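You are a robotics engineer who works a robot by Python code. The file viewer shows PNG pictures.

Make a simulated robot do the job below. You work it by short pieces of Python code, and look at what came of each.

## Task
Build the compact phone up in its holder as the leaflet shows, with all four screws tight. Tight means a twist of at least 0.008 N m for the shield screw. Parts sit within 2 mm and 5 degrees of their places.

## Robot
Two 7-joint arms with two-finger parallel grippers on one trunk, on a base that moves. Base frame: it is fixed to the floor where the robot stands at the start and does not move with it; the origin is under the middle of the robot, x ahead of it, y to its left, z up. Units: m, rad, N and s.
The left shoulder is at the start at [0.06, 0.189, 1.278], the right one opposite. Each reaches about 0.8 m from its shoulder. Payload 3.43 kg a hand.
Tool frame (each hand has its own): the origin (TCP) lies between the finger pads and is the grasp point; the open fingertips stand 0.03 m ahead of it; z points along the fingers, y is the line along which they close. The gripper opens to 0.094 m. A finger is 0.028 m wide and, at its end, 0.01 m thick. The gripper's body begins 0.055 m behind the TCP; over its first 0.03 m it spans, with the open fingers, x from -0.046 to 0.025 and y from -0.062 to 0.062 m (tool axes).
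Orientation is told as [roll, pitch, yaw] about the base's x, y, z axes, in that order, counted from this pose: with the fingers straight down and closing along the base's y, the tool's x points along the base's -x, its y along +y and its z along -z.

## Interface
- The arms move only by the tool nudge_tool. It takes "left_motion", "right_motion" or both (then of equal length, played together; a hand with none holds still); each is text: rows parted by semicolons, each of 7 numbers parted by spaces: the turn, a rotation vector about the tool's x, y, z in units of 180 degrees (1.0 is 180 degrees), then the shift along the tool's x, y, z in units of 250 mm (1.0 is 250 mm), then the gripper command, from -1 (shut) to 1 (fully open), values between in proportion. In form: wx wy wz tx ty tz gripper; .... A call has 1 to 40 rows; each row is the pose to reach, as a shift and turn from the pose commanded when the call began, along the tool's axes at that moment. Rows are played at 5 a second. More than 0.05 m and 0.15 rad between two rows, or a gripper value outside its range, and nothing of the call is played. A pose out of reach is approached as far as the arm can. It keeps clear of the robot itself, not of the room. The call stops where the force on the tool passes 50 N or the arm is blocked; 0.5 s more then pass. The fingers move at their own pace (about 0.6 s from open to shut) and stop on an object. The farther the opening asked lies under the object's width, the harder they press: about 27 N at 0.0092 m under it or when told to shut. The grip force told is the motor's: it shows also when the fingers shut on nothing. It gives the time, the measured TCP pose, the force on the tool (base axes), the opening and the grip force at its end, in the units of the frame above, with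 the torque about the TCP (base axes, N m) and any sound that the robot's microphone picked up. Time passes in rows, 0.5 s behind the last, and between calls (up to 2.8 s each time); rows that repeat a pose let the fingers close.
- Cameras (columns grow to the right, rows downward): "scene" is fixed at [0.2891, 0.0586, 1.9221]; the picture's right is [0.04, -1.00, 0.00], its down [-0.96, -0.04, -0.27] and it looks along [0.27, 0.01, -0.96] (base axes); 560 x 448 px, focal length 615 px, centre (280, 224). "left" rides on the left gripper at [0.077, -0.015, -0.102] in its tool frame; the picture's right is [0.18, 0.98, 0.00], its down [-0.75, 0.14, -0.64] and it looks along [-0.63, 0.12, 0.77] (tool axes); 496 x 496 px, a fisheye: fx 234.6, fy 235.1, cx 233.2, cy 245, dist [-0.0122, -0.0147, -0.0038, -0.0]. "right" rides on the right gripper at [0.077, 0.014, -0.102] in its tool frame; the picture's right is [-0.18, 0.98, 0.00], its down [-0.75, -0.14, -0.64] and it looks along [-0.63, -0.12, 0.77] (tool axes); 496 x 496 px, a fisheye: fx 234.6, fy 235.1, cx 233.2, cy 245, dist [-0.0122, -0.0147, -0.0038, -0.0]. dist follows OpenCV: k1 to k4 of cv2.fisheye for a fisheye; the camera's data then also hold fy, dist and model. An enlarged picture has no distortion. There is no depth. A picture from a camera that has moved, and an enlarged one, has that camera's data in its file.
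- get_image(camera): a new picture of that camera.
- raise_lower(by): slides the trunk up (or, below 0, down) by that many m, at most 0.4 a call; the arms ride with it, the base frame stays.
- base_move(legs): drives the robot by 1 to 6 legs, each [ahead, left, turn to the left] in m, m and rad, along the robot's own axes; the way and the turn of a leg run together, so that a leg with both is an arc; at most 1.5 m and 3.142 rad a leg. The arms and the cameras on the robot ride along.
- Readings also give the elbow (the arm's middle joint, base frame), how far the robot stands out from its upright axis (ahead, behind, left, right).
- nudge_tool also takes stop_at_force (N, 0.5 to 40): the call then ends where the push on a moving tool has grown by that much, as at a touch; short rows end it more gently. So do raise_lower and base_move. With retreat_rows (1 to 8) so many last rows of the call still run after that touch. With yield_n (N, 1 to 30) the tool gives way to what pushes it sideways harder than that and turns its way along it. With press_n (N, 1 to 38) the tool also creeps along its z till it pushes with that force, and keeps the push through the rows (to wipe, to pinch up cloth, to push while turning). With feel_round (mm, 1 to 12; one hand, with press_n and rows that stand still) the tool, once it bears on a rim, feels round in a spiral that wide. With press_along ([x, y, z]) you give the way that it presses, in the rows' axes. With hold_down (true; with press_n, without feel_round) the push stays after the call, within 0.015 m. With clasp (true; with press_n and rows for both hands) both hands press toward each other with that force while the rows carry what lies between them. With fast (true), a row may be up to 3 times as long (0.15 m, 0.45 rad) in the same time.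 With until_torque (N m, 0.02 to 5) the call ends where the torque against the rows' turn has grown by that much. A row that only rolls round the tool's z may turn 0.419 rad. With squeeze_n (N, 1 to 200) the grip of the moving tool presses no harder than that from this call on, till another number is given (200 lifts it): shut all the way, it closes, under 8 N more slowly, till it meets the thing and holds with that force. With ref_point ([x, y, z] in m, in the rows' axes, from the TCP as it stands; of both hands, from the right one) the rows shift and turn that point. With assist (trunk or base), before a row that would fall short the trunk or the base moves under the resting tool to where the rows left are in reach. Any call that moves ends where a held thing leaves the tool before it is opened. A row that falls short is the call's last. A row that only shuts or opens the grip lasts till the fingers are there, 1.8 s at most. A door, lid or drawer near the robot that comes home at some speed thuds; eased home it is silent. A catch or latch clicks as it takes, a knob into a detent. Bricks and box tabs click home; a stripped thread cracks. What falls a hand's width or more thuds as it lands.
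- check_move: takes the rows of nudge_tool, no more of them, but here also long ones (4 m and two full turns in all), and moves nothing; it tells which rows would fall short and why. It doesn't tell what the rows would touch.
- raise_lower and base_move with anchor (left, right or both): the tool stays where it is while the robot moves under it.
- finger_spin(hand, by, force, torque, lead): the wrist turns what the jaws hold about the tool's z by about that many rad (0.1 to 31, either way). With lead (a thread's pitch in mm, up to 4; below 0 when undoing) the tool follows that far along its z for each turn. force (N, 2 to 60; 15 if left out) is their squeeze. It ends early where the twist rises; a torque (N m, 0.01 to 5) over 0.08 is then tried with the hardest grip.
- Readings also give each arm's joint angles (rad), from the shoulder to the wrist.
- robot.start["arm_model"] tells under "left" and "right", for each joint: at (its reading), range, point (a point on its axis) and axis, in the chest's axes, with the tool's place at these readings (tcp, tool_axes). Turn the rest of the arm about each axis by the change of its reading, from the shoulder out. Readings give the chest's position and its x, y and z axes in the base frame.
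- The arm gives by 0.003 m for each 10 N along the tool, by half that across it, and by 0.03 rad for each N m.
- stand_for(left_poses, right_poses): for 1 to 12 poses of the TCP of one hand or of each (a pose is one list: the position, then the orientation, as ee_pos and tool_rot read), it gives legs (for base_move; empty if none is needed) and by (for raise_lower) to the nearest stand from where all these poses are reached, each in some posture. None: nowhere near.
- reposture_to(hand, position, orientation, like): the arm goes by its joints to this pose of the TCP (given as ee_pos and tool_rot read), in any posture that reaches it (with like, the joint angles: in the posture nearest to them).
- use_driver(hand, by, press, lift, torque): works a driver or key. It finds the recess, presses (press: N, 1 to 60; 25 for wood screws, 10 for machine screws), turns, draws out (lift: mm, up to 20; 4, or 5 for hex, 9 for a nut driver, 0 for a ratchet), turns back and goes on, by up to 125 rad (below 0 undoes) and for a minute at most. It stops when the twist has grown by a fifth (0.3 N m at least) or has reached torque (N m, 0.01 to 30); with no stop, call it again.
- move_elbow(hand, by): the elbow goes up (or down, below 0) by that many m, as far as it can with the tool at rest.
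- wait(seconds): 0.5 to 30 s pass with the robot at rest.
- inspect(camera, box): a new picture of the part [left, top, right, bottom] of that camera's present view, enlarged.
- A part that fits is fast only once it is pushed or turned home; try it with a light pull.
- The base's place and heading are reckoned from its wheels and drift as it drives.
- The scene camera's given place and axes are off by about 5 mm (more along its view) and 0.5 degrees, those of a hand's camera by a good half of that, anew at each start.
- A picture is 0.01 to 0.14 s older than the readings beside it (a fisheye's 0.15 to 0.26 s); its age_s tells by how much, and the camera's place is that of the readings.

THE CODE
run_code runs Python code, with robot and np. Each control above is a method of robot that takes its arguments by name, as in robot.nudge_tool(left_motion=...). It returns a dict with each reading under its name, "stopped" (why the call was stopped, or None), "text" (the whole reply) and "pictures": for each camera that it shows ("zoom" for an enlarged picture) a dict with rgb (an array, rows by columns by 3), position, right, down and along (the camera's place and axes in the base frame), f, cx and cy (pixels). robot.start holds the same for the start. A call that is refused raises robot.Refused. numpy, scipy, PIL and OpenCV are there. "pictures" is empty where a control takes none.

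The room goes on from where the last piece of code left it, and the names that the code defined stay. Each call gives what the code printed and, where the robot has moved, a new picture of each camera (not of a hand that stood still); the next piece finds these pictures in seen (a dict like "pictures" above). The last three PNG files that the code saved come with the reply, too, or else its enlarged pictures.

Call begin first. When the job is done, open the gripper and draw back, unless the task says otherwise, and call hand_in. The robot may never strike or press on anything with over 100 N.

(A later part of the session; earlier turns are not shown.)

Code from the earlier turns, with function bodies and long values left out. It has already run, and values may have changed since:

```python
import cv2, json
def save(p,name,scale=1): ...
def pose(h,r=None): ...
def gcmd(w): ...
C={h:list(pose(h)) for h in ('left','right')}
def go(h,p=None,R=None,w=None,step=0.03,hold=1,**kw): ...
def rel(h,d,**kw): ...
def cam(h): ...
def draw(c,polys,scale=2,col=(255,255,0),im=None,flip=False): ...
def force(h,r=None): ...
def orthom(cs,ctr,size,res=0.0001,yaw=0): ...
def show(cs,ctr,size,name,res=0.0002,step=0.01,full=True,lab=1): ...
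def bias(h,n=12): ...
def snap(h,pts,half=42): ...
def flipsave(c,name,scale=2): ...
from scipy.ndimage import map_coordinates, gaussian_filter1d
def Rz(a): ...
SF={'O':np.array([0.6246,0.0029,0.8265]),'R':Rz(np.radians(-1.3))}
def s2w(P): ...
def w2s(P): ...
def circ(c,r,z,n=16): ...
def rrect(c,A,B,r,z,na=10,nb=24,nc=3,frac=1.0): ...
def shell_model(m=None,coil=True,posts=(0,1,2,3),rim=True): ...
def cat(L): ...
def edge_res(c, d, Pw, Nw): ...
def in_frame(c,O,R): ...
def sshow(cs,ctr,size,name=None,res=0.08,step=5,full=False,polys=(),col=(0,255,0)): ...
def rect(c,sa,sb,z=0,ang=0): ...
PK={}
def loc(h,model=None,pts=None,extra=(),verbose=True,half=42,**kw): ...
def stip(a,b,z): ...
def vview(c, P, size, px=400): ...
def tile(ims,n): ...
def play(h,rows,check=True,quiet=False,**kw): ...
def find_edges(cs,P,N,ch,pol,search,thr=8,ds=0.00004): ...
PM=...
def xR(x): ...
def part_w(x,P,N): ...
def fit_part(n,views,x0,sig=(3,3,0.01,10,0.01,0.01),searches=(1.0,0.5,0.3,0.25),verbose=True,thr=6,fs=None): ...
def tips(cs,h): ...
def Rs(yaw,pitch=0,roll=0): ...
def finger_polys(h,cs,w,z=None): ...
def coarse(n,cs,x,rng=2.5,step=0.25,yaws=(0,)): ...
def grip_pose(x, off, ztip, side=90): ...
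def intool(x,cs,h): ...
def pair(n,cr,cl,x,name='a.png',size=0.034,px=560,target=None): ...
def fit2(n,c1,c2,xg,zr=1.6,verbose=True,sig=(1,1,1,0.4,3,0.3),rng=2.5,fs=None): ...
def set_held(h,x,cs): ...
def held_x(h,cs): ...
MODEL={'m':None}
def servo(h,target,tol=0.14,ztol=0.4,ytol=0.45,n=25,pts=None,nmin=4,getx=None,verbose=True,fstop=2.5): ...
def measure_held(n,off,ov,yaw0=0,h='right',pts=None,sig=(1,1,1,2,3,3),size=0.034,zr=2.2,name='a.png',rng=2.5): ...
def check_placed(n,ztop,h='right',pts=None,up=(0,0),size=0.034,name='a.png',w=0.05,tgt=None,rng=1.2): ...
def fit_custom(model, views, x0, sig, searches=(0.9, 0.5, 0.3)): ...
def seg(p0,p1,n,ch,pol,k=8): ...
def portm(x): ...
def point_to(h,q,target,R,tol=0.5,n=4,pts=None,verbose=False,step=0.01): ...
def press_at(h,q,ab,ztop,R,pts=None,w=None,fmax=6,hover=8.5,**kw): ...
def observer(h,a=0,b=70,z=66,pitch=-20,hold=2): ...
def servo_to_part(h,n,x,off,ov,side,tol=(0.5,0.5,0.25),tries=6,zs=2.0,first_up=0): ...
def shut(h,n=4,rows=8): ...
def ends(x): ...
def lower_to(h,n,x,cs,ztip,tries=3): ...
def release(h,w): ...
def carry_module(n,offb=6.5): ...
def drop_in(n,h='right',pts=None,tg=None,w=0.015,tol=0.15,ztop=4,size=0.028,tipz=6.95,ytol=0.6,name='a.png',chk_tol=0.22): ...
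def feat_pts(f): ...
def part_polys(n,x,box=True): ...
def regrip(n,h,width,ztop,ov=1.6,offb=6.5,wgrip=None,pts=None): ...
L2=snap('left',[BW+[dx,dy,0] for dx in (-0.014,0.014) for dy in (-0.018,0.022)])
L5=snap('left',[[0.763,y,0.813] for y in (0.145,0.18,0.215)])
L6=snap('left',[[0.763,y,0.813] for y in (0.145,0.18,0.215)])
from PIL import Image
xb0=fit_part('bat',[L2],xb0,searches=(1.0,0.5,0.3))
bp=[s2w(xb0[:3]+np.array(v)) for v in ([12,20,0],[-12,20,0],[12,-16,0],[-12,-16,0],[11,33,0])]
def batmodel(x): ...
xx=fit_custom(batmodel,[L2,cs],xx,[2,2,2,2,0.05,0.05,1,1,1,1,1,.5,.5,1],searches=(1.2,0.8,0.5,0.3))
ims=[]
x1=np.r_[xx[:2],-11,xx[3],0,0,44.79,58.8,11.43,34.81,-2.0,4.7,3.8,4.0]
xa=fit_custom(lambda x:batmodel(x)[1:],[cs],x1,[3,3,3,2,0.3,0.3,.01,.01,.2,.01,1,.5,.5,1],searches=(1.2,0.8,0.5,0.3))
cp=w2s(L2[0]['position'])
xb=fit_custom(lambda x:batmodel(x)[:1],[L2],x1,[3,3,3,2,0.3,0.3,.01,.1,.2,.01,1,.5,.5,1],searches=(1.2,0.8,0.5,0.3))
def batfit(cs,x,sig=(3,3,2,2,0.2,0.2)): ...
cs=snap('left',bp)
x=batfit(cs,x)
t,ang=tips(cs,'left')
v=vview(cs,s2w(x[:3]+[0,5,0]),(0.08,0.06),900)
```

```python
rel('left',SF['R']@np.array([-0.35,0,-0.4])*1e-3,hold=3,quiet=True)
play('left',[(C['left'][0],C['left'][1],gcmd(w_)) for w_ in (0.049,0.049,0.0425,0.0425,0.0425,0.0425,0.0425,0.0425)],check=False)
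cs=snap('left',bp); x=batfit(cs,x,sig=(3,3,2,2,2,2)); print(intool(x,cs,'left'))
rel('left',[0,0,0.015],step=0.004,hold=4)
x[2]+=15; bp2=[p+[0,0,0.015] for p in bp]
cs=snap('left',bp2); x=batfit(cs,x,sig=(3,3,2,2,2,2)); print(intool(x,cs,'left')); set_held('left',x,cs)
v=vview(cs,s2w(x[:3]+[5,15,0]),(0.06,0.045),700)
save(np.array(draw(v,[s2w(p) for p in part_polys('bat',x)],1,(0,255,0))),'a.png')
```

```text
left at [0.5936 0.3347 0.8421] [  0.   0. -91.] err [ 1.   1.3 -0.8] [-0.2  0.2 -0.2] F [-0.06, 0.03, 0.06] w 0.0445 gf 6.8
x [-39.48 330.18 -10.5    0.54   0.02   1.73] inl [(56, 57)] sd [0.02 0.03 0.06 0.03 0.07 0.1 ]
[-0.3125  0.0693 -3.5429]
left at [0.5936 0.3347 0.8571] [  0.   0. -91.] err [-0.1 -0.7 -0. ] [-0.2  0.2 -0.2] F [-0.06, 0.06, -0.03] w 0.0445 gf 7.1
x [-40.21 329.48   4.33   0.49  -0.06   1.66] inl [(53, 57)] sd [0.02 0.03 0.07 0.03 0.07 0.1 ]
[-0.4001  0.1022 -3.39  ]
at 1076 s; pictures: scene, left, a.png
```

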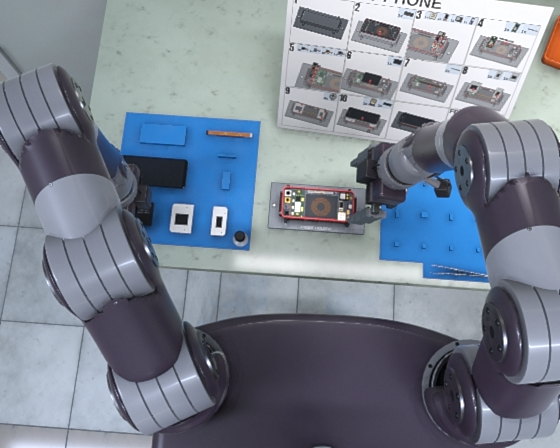

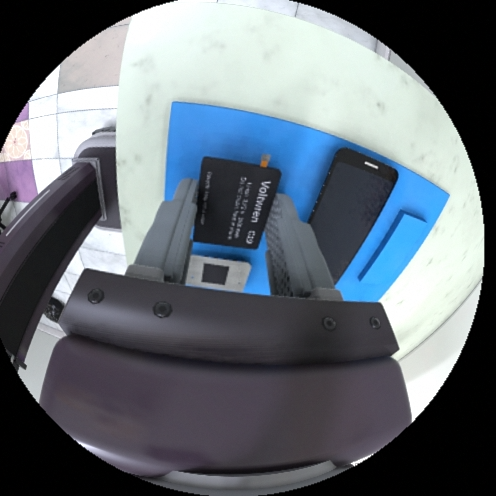

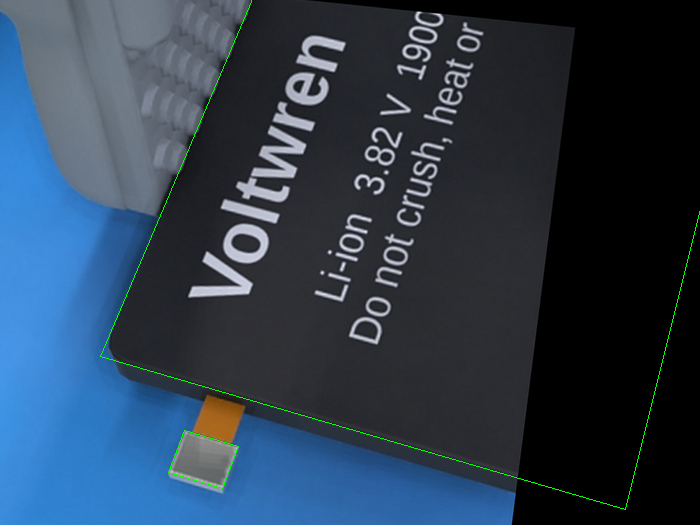

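```python
_fp0=feat_pts
def feat_pts(f):
    if f[0]=='p': return (f[1],f[2])+tuple(f[6:9])
    return _fp0(f)
_pp0=part_polys
def part_polys(n,x,box=True):
    o=[]; R=xR(x)
    for f in PM[n]['f']:
        if f[0]=='p': continue
        q=rect(f[1:3],f[3],f[4],f[5]) if f[0]!='c' else list(circ(f[1:3],f[3]/2,f[5],24)[0])+[circ(f[1:3],f[3]/2,f[5],24)[0][0]]
        o.append(np.array(q)@R.T+x[:3])
    return o
def part_ortho(cs,x,size,res=0.05,z=0):
    R=SF['R']@xR(x[:6]); O=s2w(x[:3])
    return orthom([in_frame(c,O,R) for c in cs],np.array([0,0,z*1e-3]),np.array([size,size])*1e-3,res*1e-3)
def learn_pts(cs,x,size,mask,thr,n=140,res=0.05,z=0):
    im=np.float32(part_ortho(cs,x,size,res,z)).mean(2); H=im.shape[0]; g=cv2.GaussianBlur(im,(0,0),2)
    ga=-np.gradient(g,axis=0); gb=-np.gradient(g,axis=1)
    cn,_=cv2.findContours(np.uint8(g>thr),cv2.RETR_LIST,cv2.CHAIN_APPROX_NONE); q=np.vstack([c[:,0] for c in cn])
    P=np.stack([((H-1)/2-q[:,1])*res,((H-1)/2-q[:,0])*res,0*q[:,0]+z],1); N=-np.stack([ga[q[:,1],q[:,0]],gb[q[:,1],q[:,0]],0*q[:,0]],1); m=np.linalg.norm(N,axis=1)
    k=mask(P)&(m>4); P=P[k]; N=N[k]/m[k,None]; i=np.linspace(0,len(P)-1,n).astype(int); P=P[i]; N=N[i]
    Pw,Nw=part_w(x[:6],P,N); d,ok,_=find_edges(cs,Pw,Nw,['lum']*len(P),-np.ones(len(P)),0.0002,5); r=edge_res(cs[0],d,Pw,Nw)*1e3
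    return P[ok],N[ok],r[ok]
Pt,Nt,rt=learn_pts(L2,xb,64,lambda P:(P[:,0]>10.5)&(P[:,0]<19)&(abs(P[:,1])<26),125,120); print(len(Pt),rt.mean(),rt.std())
Pt2,Nt2,rt2=learn_pts(L2,xb,64,lambda P:(P[:,0]>-19)&(P[:,0]<-14)&(abs(P[:,1])<26),115,60); print(len(Pt2),rt2.mean(),rt2.std())
PM['bat']['f']=[['p',Pt,Nt,0,0,0,'lum',-1,0],['p',Pt2,Nt2,0,0,0,'lum',-1,0],['r',11.43,34.81,4.7,3.8,-1.9,'lum',-1,0]]
xq=fit_part('bat',[cs],x,sig=(1,1,1,2,2,2),searches=(0.4,0.3,0.25)); print(intool(xq,cs,'left')); set_held('left',xq,cs)
MODEL['m']=shell_model(coil=False)
rel('left',[0,0,0.02],hold=0,quiet=True)
go('left',stip(PK['bat'][0],PK['bat'][1],20),Rs(-90),step=0.025,hold=4)
PBT=[[21,40,5],[-21,40,5],[15,58,5],[-15,58,5],[15,-56,5],[-20,-54,5]]
def bat_views(h,x): return [s2w(x[:3]+np.array(v)) for v in ([13,16,0],[-13,12,0],[13,-16,0],[11,32,0])]
c1=loc('left',MODEL['m'],pts=PBT); x=held_x('left',c1); print(x)
c1=loc('left',MODEL['m'],pts=PBT,extra=bat_views('left',x)); c2=loc('right',MODEL['m'],extra=bat_views('right',x))
xa=fit_part('bat',[c1],x,sig=(1,1,1,2,2,2),searches=(0.4,0.3,0.25)); xc=fit_part('bat',[c1,c2],xa,sig=(1,1,1,2,2,2),searches=(0.4,0.3,0.25))
print(intool(xc,c1,'left'))
flipsave(cam('left'),'b.png'); flipsave(cam('right'),'c.png'); pair('bat',c1,c2,xc,'a.png',0.07)
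```

```text
118 -0.009495425294232944 0.03865880034958061
57 -0.04276214753139007 0.025216822574158977
bat x [-40.21 329.41   4.43   0.5   -0.05   1.53] inl [(179, 187)] sd [0.01 0.03 0.06 0.03 0.06 0.06]
[-0.4681  0.0994 -3.4886]
left at [ 0.6207 -0.0028  0.8764] [  0.    0.  -91.6] err [-0.   1.2 -1.4] [ 0.1  0.3 -0.1] F [-0.02, -0.05, -0.32] w 0.0445 gf 6.8
loc n 139 inl 139 med 0.013 e [ 0.06  0.03 -0.21] [-1.91 -1.44 -0.39]
[-5.3384 -7.8382 23.1513 -0.1213  0.1739  1.6336]
loc n 146 inl 146 med 0.015 e [ 0.06  0.03 -0.21] [-1.9  -1.44 -0.39]
loc n 72 inl 71 med 0.018 e [ 0.12 -0.05  0.05] [-0.69  0.06  0.5 ]
bat x [-5.34 -7.79 23.28 -0.09  0.24  1.45] inl [(181, 187)] sd [0.01 0.03 0.06 0.03 0.06 0.06]
bat x [-5.35 -7.69 23.45 -0.06  0.27  1.42] inl [(187, 187), (109, 119)] sd [0.01 0.01 0.01 0.02 0.03 0.03]
[-0.3198  0.0882 -3.7821]
at 1081 s; pictures: scene, left, b.png, c.png, a.png
```

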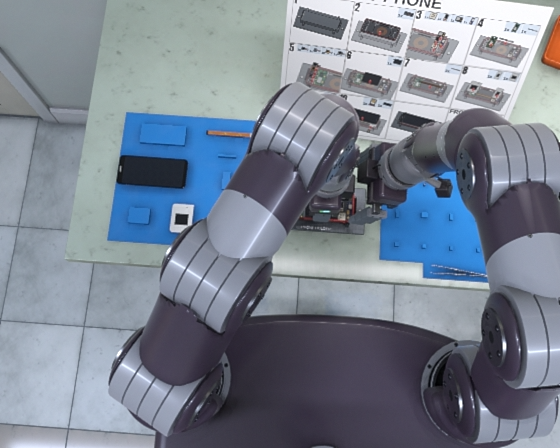

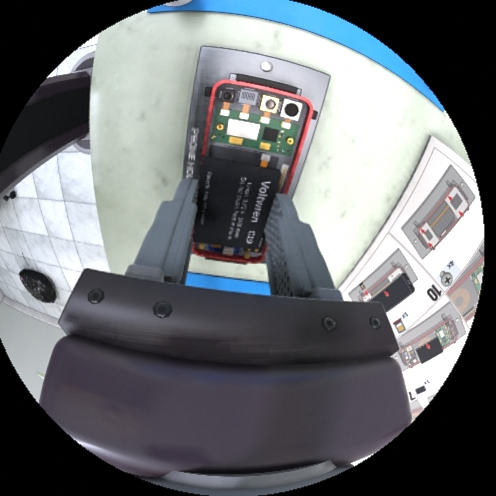

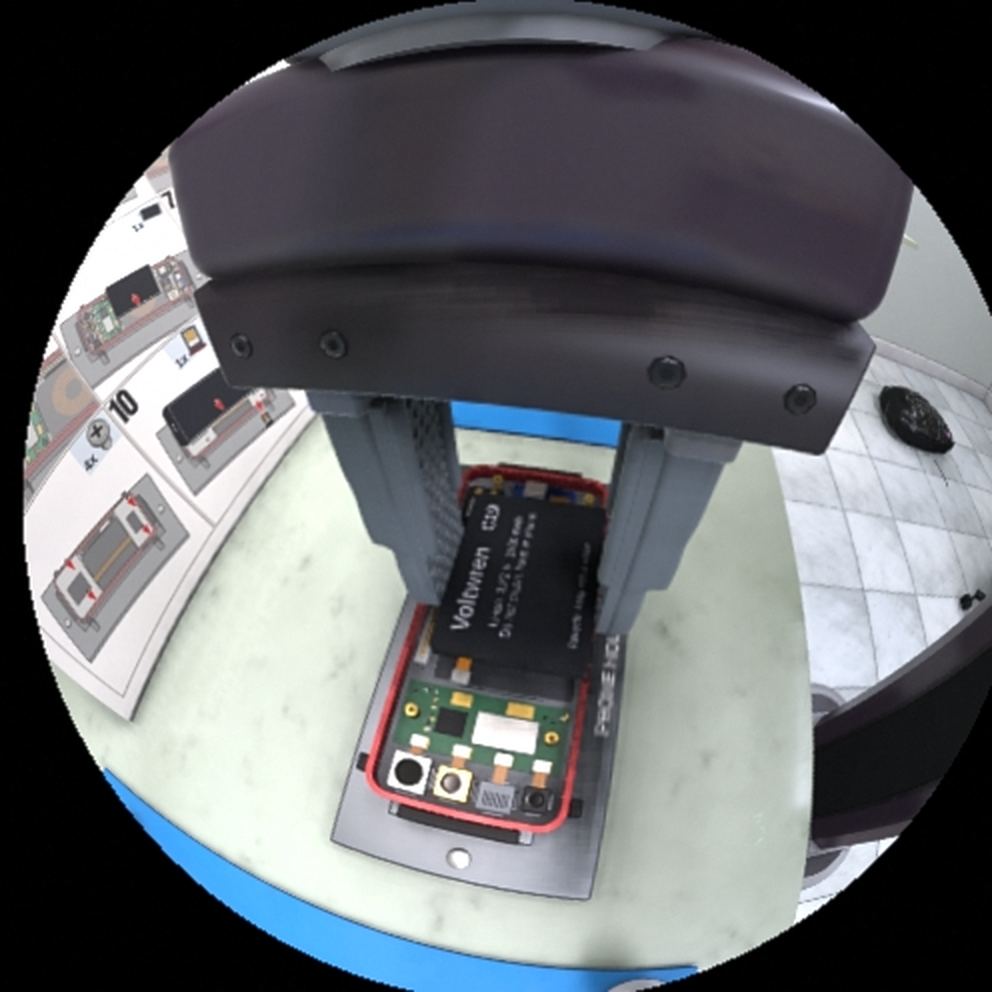

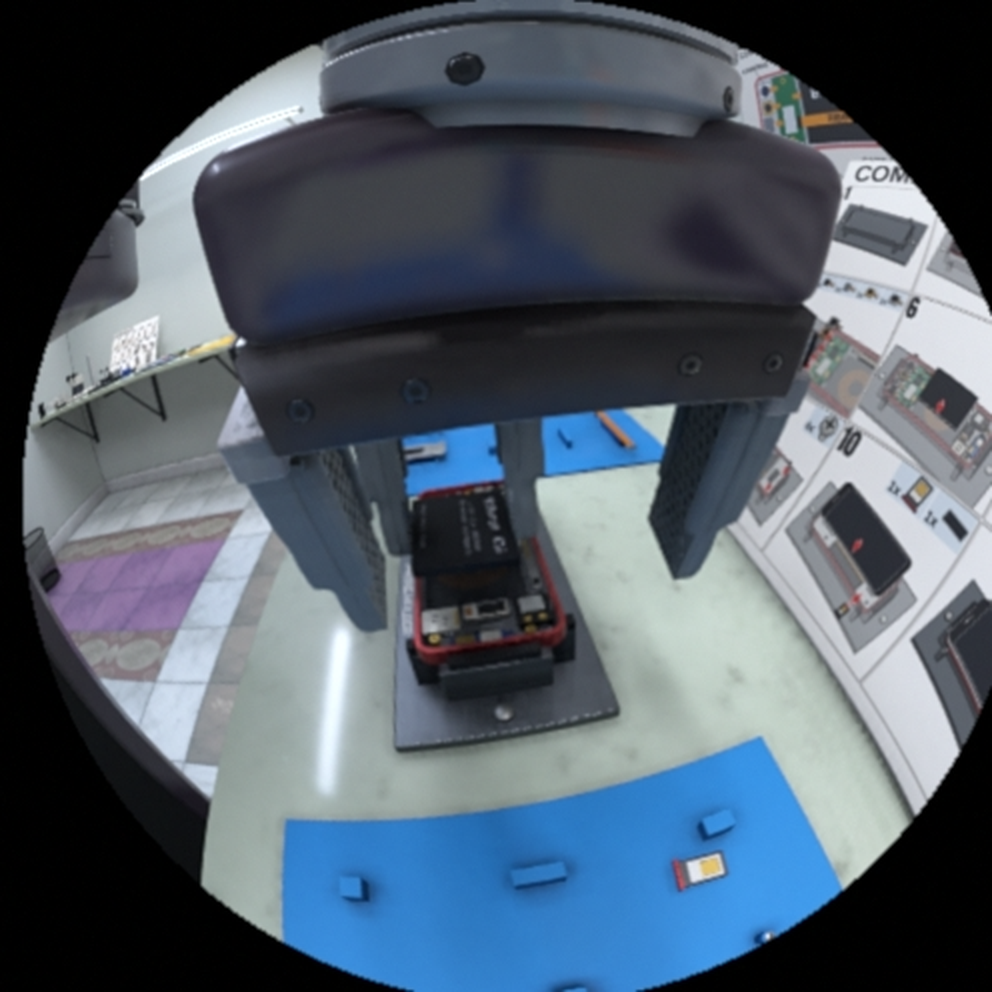

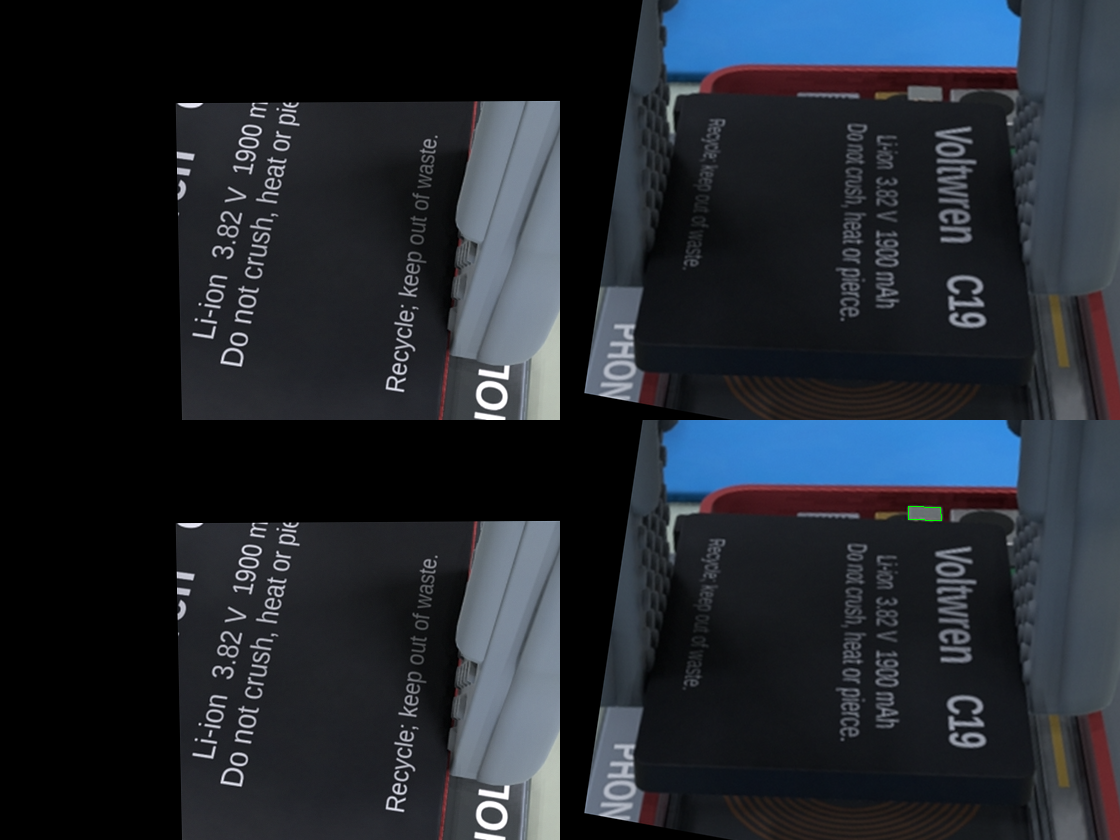

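```python
set_held('left',xc,c1); ov=3.78; tg=PK['bat'][:2]+[0.04,0]
x,cs,ok=servo('left',[*tg,ov+9.5,0],pts=PBT,tol=0.4,n=5,nmin=3,ytol=0.4)
x,cs,ok=servo('left',[*tg,ov+6.95,0],pts=PBT,tol=0.12,n=40,nmin=6,ytol=0.2)
c1=loc('left',MODEL['m'],pts=PBT,extra=bat_views('left',x)); c2=loc('right',MODEL['m'],extra=bat_views('right',x))
xs=fit_part('bat',[c1,c2],held_x('left',c1),sig=(1,1,1,2,2,2),searches=(0.4,0.3,0.25)); print(xs[:2]-tg)
save(np.zeros((8,8,3),np.uint8),'a.png')
```

```text
servo False tries 5 last err [ 0.2  -0.92 -0.4   0.05] sd [0.26 0.39 0.25 0.  ] tips z 9.90 F [-0.01 -0.15 -0.33]
servo True tries 20 last err [-0.07  0.02 -0.17 -0.2 ] sd [0.33 0.39 0.3  0.11] tips z 7.12 F [ 0.24 -0.16 -0.15]
loc n 130 inl 130 med 0.018 e [ 0.01 -0.13 -0.17] [ 0.22  0.51 -0.41]
loc n 98 inl 98 med 0.020 e [0.17 0.   0.03] [-0.42  0.09  0.38]
bat x [-3.42 -6.5  10.92  0.16  0.43  1.25] inl [(177, 186), (132, 139)] sd [0.01 0.01 0.01 0.01 0.03 0.02]
[0.0071 0.0088]
at 1115 s; pictures: scene, left, a.png
```

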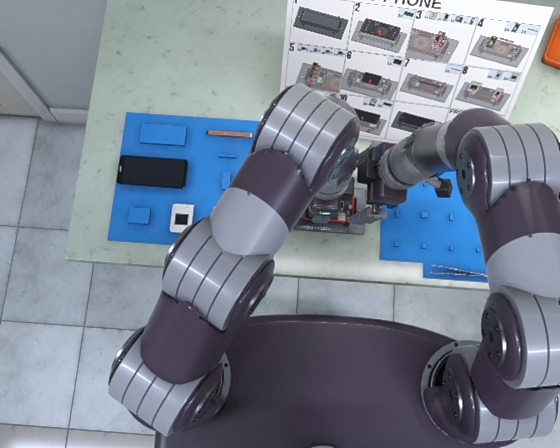

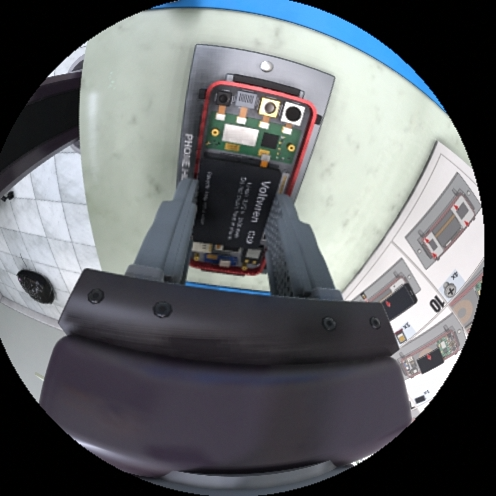

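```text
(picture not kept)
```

```python
release('left',0.051); rel('left',[0,0,0.012],step=0.005,hold=1,quiet=True); go('left',w=0.07,hold=4,quiet=True)
xg=np.r_[PK['bat'][:2],3.9,0,0,0]
c1=loc('left',MODEL['m'],pts=PBT,extra=bat_views('left',xg)); c2=loc('right',MODEL['m'],extra=bat_views('right',xg))
x=fit2('bat',c1,c2,xg,zr=2,rng=1.2,sig=(1,1,1,3,4,4),verbose=False); x=fit_part('bat',[c1,c2],x,sig=(1,1,1,3,4,4),searches=(0.4,0.3,0.25)); print('off',x[:2]-PK['bat'][:2])
sshow(c1,[0,0,3.9],[70,100],'a.png',res=0.09,polys=[rect(PK['bat'][:2],44.79,58.8,3.9)])
```

```text
left at [ 0.6222 -0.0025  0.8632] [  0.   -0.  -91.3] err [ 0.3 -0.1 -0.9] [ 0.1  0.1 -0.2] F [-0.18, -0.21, 0.04] w 0.0514 gf 0.2
loc n 160 inl 160 med 0.020 e [ 0.02 -0.06 -0.19] [-0.04  0.25 -0.28]
loc n 132 inl 130 med 0.020 e [ 0.16 -0.01  0.02] [-0.44  0.08  0.46]
bat x [-3.48 -6.53  3.99  0.15  0.04  0.08] inl [(172, 187), (142, 149)] sd [0.01 0.01 0.01 0.01 0.03 0.03]
off [-0.01   -0.0253]
at 1118 s; pictures: scene, left, a.png
```

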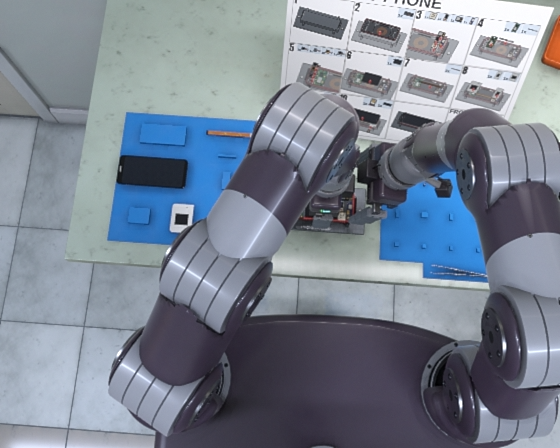

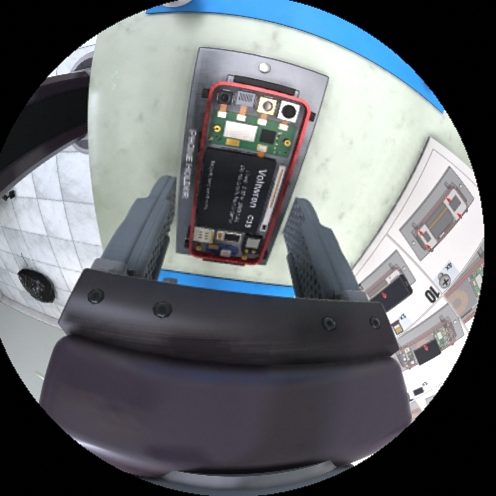

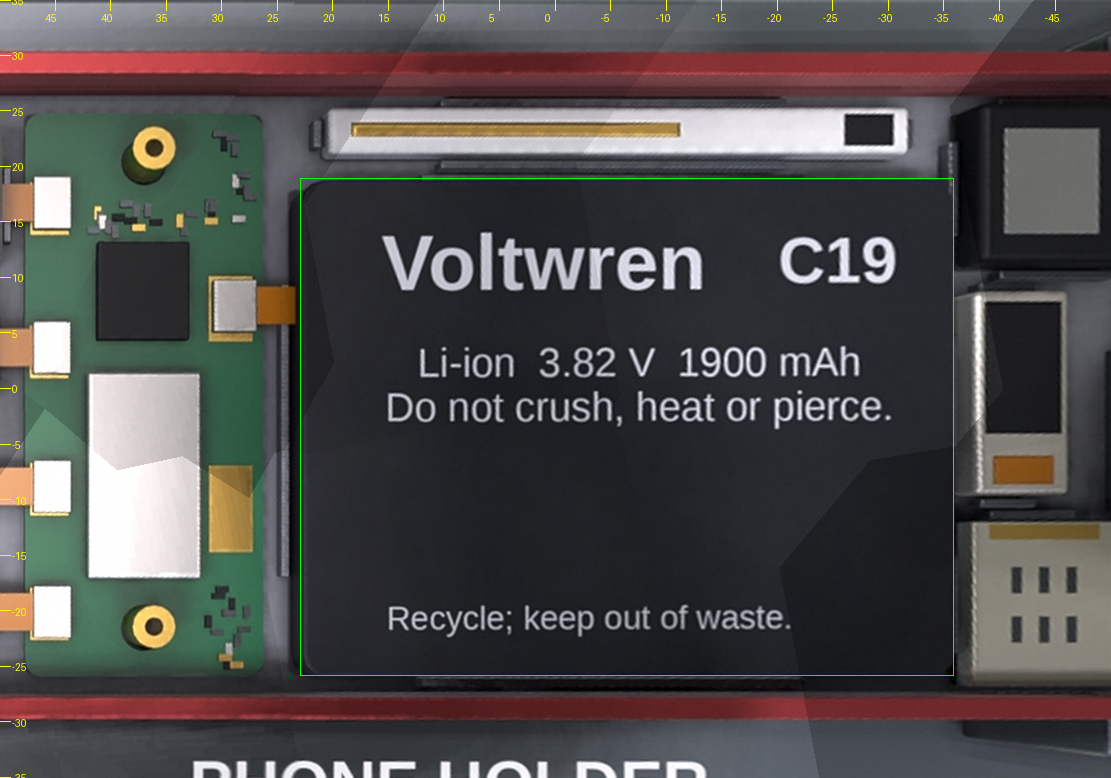

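```python
heard=press_at('left',(0,0,0),(PK['bat'][0],PK['bat'][1]+2),3.99,Rs(-90),pts=PBT,w=0.010,fmax=6)
go('left',w=0.07,hold=4,quiet=True)
c1=loc('left',MODEL['m'],pts=PBT,extra=bat_views('left',xg)); c2=loc('right',MODEL['m'],extra=bat_views('right',xg))
x=fit_part('bat',[c1,c2],x,sig=(1,1,1,3,4,4),searches=(0.5,0.4,0.3,0.25)); print('off',x[:2]-PK['bat'][:2])
save(vview(c1,s2w([8,28,2]),(0.024,0.016),700),'a.png')
```

```text
point at [-3.23 -4.29  8.78]
NOTE ['heard: snap']
press [(3.8, -0.3), (4.5, -0.3), (5.2, -0.4), (5.9, 2.7), (6.6, 4.8)] heard True F [-0.48 -0.98  5.05]
loc n 149 inl 149 med 0.020 e [ 0.01  0.05 -0.26] [-0.18 -0.45 -0.82]
loc n 135 inl 135 med 0.023 e [ 0.16 -0.02  0.01] [-0.62  0.1   0.5 ]
bat x [-3.47 -6.5   4.08  0.09  0.02  0.13] inl [(173, 186), (140, 151)] sd [0.01 0.01 0.01 0.01 0.03 0.03]
off [0.0029 0.0076]
at 1131 s; pictures: scene, a.png
```

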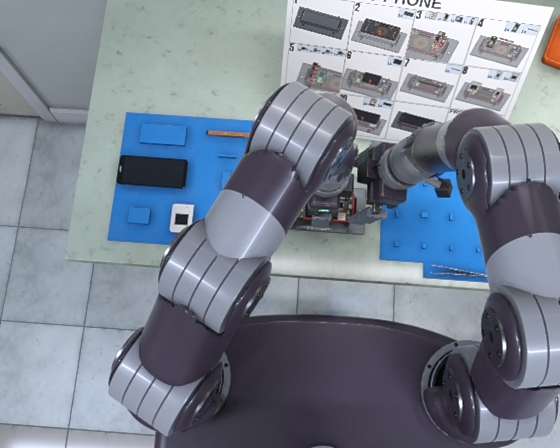

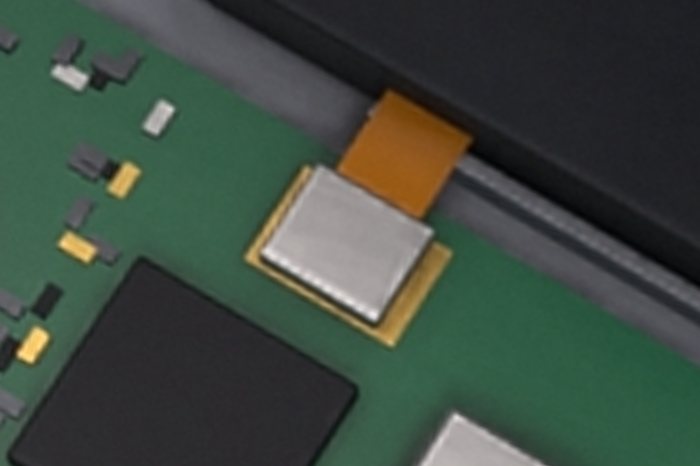

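```python
XBAT=x.copy()
Rb=xR(XBAT); 
def shell_plus(posts=(0,1,2,3),text=True,rim=True):
    m=shell_model(coil=False,posts=posts,rim=rim)
    if not text: return m
    P=Pt[::3]@Rb.T+XBAT[:3]; N=Nt[::3]@Rb.T
    return tuple(np.concatenate([np.array(a),np.array(b)]) for a,b in zip(m,cat([(P,N,'lum',-1,0)])))
show(L5,[0.7645,0.178,0.813],np.array([0.03,0.1]),'a.png',res=0.00007)
vs=[vview(L6,np.array([0.7645,y,0.812]),(0.03,0.02),600) for y in (0.218,0.195,0.16,0.138)]
save(tile(vs,2),'b.png'); print(L5[0]['position'],L6[0]['position'])
```

```text
[0.7658 0.1877 0.9847] [0.6476 0.1877 0.9648]
at 1131 s; pictures: a.png, b.png
```

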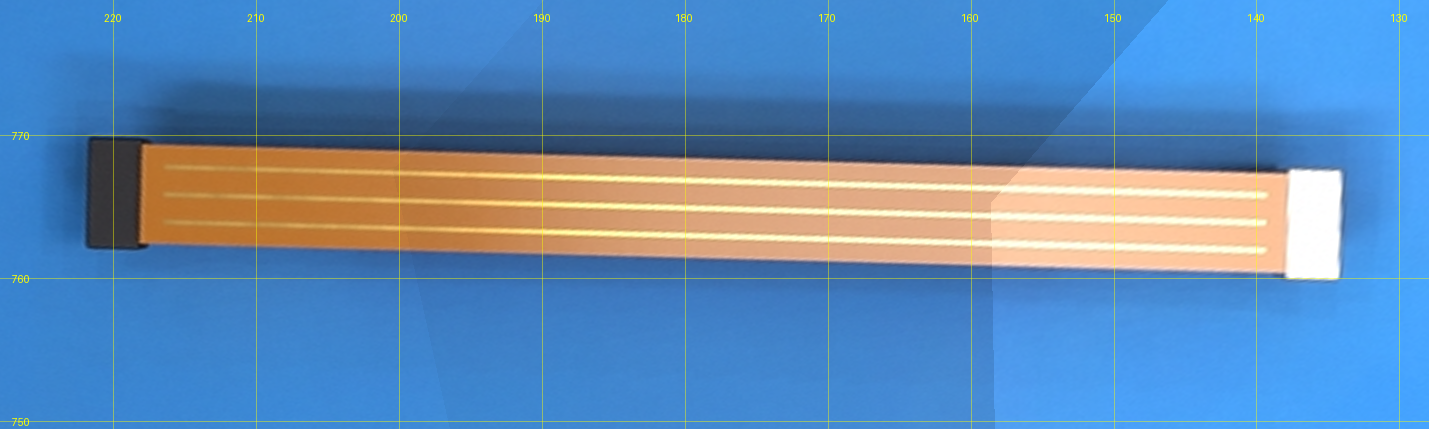

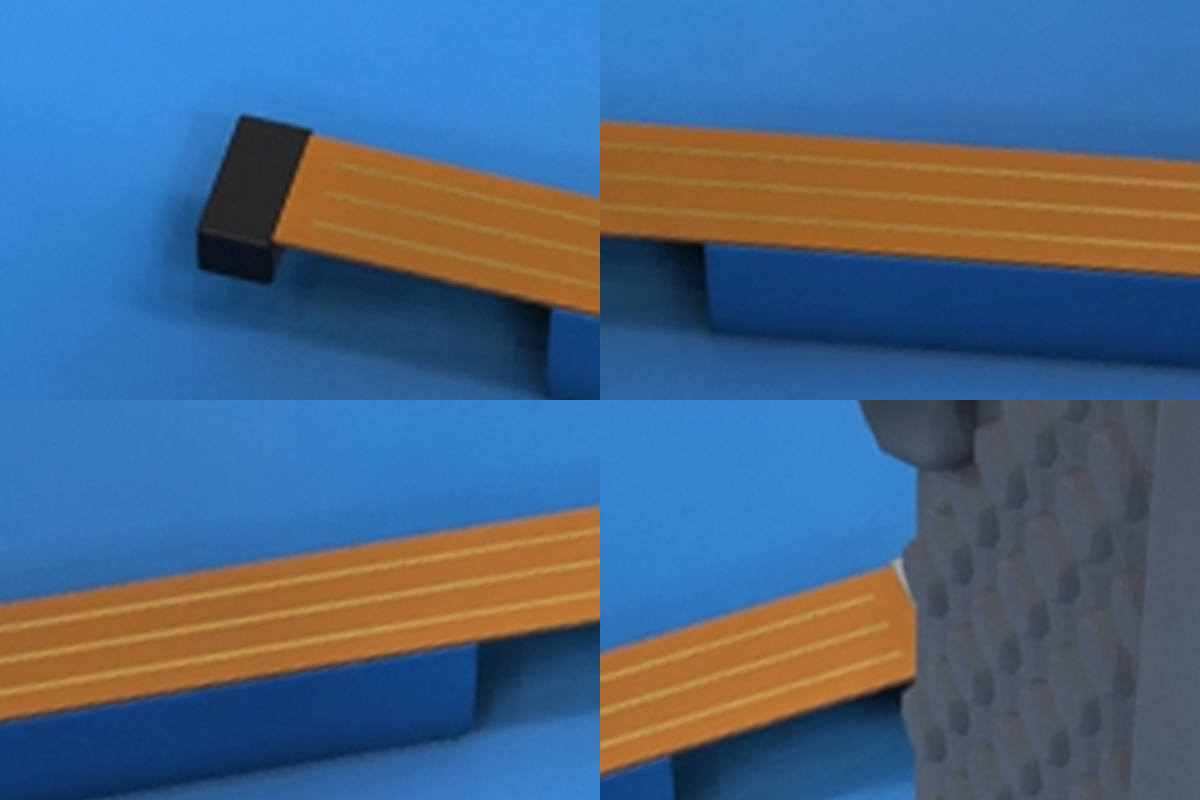

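```python
PM['rib']=dict(h=0.3,size=(7.7,88.3),f=[['r',0,0,7.0,80.8,0,'gold',-1,0],['r',0,42.27,7.7,3.75,0,'lum',1,1],['r',0,-42.27,7.7,3.75,0,'lum',-1,1]])
xr=np.r_[w2s([0.7649,0.178,0.8118]),0.1,0,0]
def ribm(x):
    w,Ls,pa,pb,D=x[6:11]
    return [cat([rrect((0,0),w/2,Ls/2,0.5,0,4,20,0,0.9)+('gold',-1,0),
      seg([-3,D+pb/2,0],[3,D+pb/2,0],[0,1,0],'lum',1),seg([pa/2,D-1.2,0],[pa/2,D+1.2,0],[1,0,0],'lum',1,3),seg([-pa/2,D-1.2,0],[-pa/2,D+1.2,0],[-1,0,0],'lum',1,3),
      seg([-3,-D-pb/2,0],[3,-D-pb/2,0],[0,-1,0],'lum',-1),seg([pa/2,-D-1.2,0],[pa/2,-D+1.2,0],[1,0,0],'lum',-1,3),seg([-pa/2,-D-1.2,0],[-pa/2,-D+1.2,0],[-1,0,0],'lum',-1,3)])[:4]]
for k in range(2):
    xr_=fit_custom(ribm,[L5],np.r_[xr,7,80.8,7.7,3.75,42.27],[2,2,2,2,.01,.01,.5,.3,.5,.2,.01]); xr=xr_[:6]
print(s2w(xr[:3]))
rel('left',[0,0,0.02],hold=0,quiet=True)
go('left',[0.68,0.13,0.89],hold=0,quiet=True)
go('left',*grip_pose(xr,(0,0),xr[2]+20,-90),w=0.05,hold=4)
rp=[s2w(xr[:3]+np.array(v)) for v in ([0,38,0],[0,14,0],[0,-10,0],[0,-36,0])]
cs=snap('left',rp)
vs=[vview(c_,P,(0.03,0.024),600) for c_,P in zip(cs,rp)]
save(tile([np.array(draw(v,[s2w(p) for p in part_polys('rib',xr)],1,(0,255,0))) for v in vs],2),'a.png')
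```

```text
x [135.59 178.26 -14.36   0.13   0.    -0.     7.02  80.74   7.86   3.77  42.27] inl [(72, 76)] sd [0.01 0.02 0.33 0.02 0.01 0.01 0.02 0.16 0.04 0.17 0.01]
x [135.59 178.26 -14.36   0.13   0.    -0.     7.02  80.74   7.87   3.76  42.27] inl [(72, 76)] sd [0.01 0.02 0.33 0.02 0.01 0.01 0.02 0.16 0.04 0.17 0.01]
[0.7649 0.178  0.812 ]
left at [0.7649 0.178  0.862 ] [  0.    0.  -91.5] err [-0.7 -0.8 -0.4] [ 0.1  0.2 -0.3] F [0.17, 0.16, 0.03] w 0.0494 gf 0.1
at 1136 s; pictures: scene, left, a.png
```

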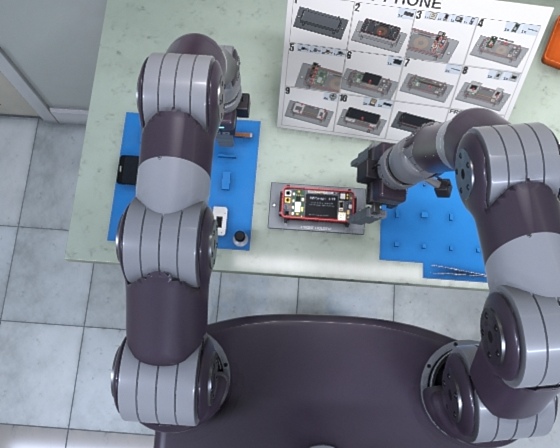

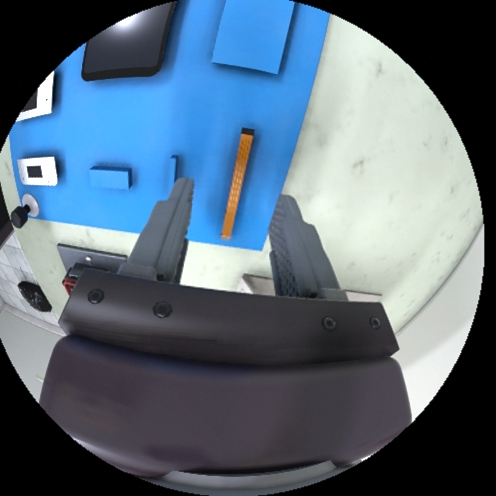

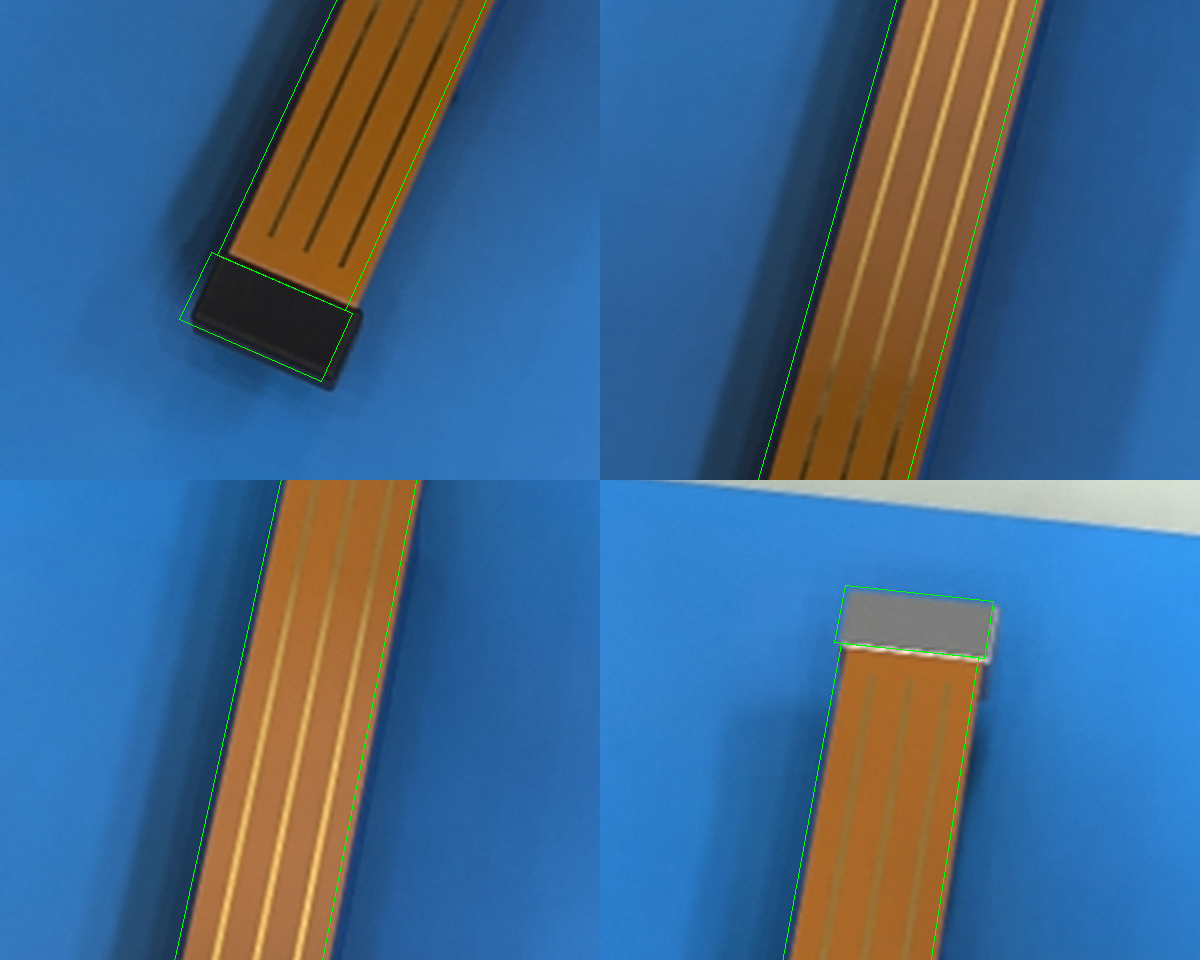

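```python
PM['rib']['f']=[['r',0,0,7.02,80.76,0,'gold',-1,0],['r',0,42.27,7.8,3.76,0,'lum',1,1],['r',0,-42.27,7.8,3.76,0,'any',0,1]]
xa=fit_part('rib',[cs],xr,sig=(2,2,2,2,.1,.1),searches=(0.9,0.5,0.3)); xb_=fit_part('rib',[L6],xr,sig=(2,2,2,2,.1,.1),searches=(1.0,0.5,0.3))
ims=[]
for c_,x_ in ((cs,xa),(L6,xb_)):
    im=part_ortho(c_,x_,24,0.03); H=im.shape[0]; prof=np.float32(im[:,H//2-200:H//2+200]).mean(1); a_=((H-1)/2-np.arange(H))*0.03
    print('cam',(w2s(c_[0]['position'])-x_[:3]).round(1))
    k=(a_<-3)&(a_>-(5 if c_ is cs else 11.5)); st=2 if c_ is cs else 8
    print([(round(float(u),2),int(v)) for u,v in zip(a_[k][::st],prof[k,2][::st])]); ims.append(im)
save(np.hstack(ims),'a.png')
```

```text
rib x [135.35 177.76 -15.25   0.25  -0.02   0.01] inl [(59, 59)] sd [0.02 0.05 0.13 0.02 0.09 0.1 ]
rib x [134.39 178.38 -13.81   0.2    0.    -0.12] inl [(49, 50)] sd [0.05 0.03 0.07 0.08 0.1  0.09]
cam [-14.6  71.6 145. ]
[(-3.01, 69), (-3.07, 69), (-3.13, 70), (-3.19, 73), (-3.25, 79), (-3.31, 86), (-3.38, 92), (-3.44, 95), (-3.49, 96), (-3.55, 97), (-3.61, 101), (-3.67, 107), (-3.73, 112), (-3.79, 114), (-3.85, 112), (-3.92, 111), (-3.97, 112), (-4.04, 115), (-4.09, 119), (-4.16, 122), (-4.21, 123), (-4.27, 123), (-4.33, 123), (-4.39, 124), (-4.46, 124), (-4.51, 125), (-4.58, 126), (-4.63, 126), (-4.69, 127), (-4.75, 127), (-4.81, 128), (-4.88, 128), (-4.93, 129), (-5.0, 130)]
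cam [-116.3    6.3  152.3]
[(-3.01, 49), (-3.25, 54), (-3.49, 59), (-3.73, 108), (-3.97, 120), (-4.21, 117), (-4.46, 115), (-4.69, 114), (-4.93, 114), (-5.17, 114), (-5.42, 113), (-5.65, 113), (-5.89, 112), (-6.13, 112), (-6.38, 112), (-6.61, 112), (-6.85, 111), (-7.09, 109), (-7.33, 107), (-7.57, 104), (-7.81, 101), (-8.05, 97), (-8.29, 92), (-8.54, 87), (-8.78, 80), (-9.01, 88), (-9.25, 108), (-9.49, 124), (-9.73, 136), (-9.97, 140), (-10.21, 144), (-10.46, 147), (-10.7, 152), (-10.93, 156), (-11.17, 159), (-11.41, 161)]
at 1136 s; pictures: a.png
```

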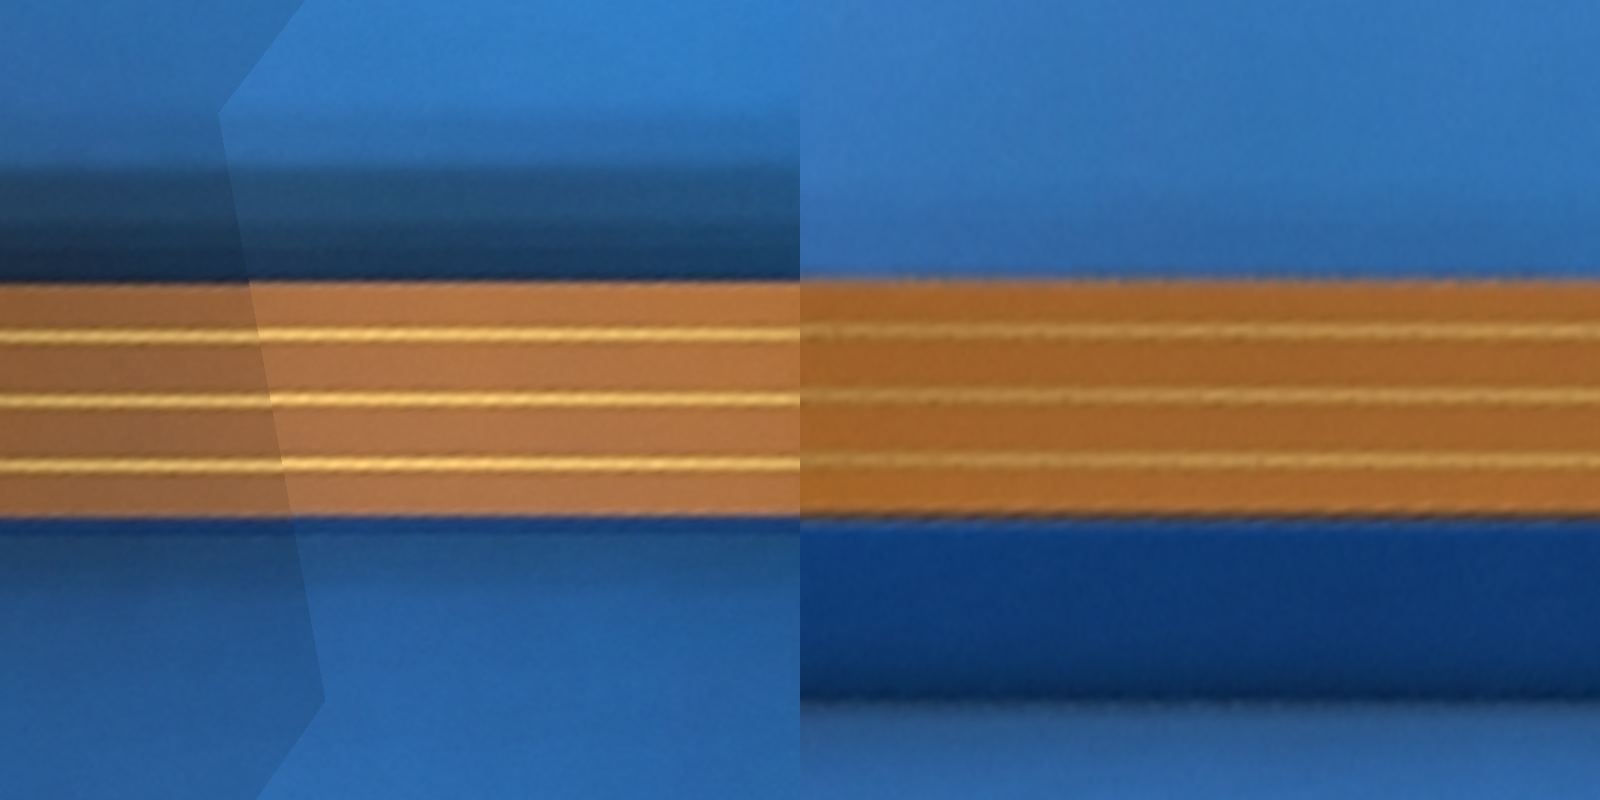

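```python
im=part_ortho(L6,xb_,70,0.05,z=-4); H=im.shape[0]
row=np.float32(im[int((H-1)/2+3.5/0.05)-15:int((H-1)/2+3.5/0.05)+15]).mean(0); g=np.abs(np.gradient(gaussian_filter1d(row,2,axis=0),axis=0)).sum(1); b_=((H-1)/2-np.arange(H))*0.05
print('stand ends',b_[np.argmax(g*(b_>20)*(b_<33))],b_[np.argmax(g*(b_<-20)*(b_>-33))])
x=xa.copy(); OFFR=(0,41.3)
t,ang=tips(cs,'left'); q=x[:3]+Rz(np.radians(x[3]))@[OFFR[0],OFFR[1],6]
go('left',C['left'][0]+SF['R']@(q-t)*1e-3,Rz(np.radians(x[3]-90-ang[2]))@C['left'][1],w=0.04,step=0.01,hold=4)
def rib_step(x,ov,move=True):
    cs=snap('left',rp); x=fit_part('rib',[cs],coarse('rib',cs,x,2.0,yaws=(-0.3,0,0.3)),sig=(3,3,1.5,2,0.1,0.1),searches=(0.5,0.4,0.3,0.25))
    t,ang=tips(cs,'left'); e=x[:3]+Rz(np.radians(x[3]))@[OFFR[0],OFFR[1],-ov]-t; dy=x[3]-90-ang[2]; print(' e',e.round(2),round(dy,2),force('left'))
    if move: go('left',C['left'][0]+SF['R']@e*1e-3,Rz(np.radians(dy if abs(dy)>0.2 else 0))@C['left'][1],step=0.003,hold=4,quiet=True,check=False)
    return x,cs,e
x,cs,e=rib_step(x,1.8)
for k in range(5):
    x,cs,e=rib_step(x,1.8,False)
    if abs(e[0])<0.25 and abs(e[1])<0.6 and abs(e[2])<0.3: break
    rel('left',SF['R']@e*1e-3,hold=4,quiet=True,check=False)
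v=vview(cs,s2w(x[:3]+[0,38,0]),(0.05,0.04),700)
save(np.array(draw(v,[s2w(p) for p in part_polys('rib',x)+finger_polys('left',cs,0.04)],1,(0,255,0))),'a.png')
```

```text
stand ends 26.125 -26.175
Traceback (most recent call last):
  File "code120", line 6, in <module>
    go('left',C['left'][0]+SF['R']@(q-t)*1e-3,Rz(np.radians(x[3]-90-ang[2]))@C['left'][1],w=0.04,step=0.01,hold=4)
    ~~^^^^^^^^^^^^^^^^^^^^^^^^^^^^^^^^^^^^^^^^^^^^^^^^^^^^^^^^^^^^^^^^^^^^^^^^^^^^^^^^^^^^^^^^^^^^^^^^^^^^^^^^^^^^
  File "code14", line 37, in go
    return play(h,path_rows(h,[(p,R,None if w is None else gcmd(w))],step=step,hold=hold),**kw)
  File "code41", line 4, in play
    ch=rows[k:k+40]; e=enc(h,ch)
                       ~~~^^^^^^
  File "code14", line 19, in enc
    return [row(Rot.from_matrix(Rc.T@R).as_rotvec(),Rc.T@(p-p0),g) for p,R,g in rows]
            ~~~^^^^^^^^^^^^^^^^^^^^^^^^^^^^^^^^^^^^^^^^^^^^^^^^^^^
TypeError: 'numpy.ndarray' object is not callable
at 1136 s; pictures: none, as the robot has not moved
```

```python
import linecache,re
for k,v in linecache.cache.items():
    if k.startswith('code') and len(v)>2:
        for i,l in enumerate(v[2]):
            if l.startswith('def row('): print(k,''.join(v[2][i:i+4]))
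# names of all helper functions ever defined that are no longer functions
defs=set()
for k,v in linecache.cache.items():
    if k.startswith('code') and len(v)>2:
        for l in v[2]:
            m_=re.match(r'def (\w+)\(',l)
            if m_: defs.add(m_.group(1))
print([d_ for d_ in defs if not callable(globals().get(d_))]); print(sorted(defs))
Image.new('RGB',(8,8)).save('t.png')
```

```text
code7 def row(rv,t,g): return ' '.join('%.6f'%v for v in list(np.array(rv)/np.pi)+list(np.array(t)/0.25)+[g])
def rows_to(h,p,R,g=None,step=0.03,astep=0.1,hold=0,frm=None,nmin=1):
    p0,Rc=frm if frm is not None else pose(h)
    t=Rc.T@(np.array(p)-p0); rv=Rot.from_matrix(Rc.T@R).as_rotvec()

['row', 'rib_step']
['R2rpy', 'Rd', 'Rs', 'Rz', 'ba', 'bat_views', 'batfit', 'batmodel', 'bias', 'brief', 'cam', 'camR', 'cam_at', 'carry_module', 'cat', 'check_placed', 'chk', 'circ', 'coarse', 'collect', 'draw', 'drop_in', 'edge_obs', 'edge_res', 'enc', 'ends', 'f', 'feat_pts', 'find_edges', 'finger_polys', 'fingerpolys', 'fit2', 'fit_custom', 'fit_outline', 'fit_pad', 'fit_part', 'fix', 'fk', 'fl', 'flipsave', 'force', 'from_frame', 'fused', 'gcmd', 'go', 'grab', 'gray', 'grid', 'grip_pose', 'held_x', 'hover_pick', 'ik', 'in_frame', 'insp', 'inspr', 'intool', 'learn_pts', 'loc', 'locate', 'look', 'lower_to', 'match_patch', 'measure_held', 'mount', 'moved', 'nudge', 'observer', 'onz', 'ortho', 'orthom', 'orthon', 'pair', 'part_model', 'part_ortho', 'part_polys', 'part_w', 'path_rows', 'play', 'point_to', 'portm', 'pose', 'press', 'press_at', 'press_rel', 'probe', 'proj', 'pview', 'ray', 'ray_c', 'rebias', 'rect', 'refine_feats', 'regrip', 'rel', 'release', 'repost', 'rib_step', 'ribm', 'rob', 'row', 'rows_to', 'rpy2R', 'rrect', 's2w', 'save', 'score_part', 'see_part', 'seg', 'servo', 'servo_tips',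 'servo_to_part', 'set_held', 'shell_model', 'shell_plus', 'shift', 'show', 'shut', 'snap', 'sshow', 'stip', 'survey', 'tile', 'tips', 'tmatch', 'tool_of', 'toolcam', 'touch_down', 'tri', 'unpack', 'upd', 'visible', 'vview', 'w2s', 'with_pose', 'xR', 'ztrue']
at 1136 s; pictures: t.png
```

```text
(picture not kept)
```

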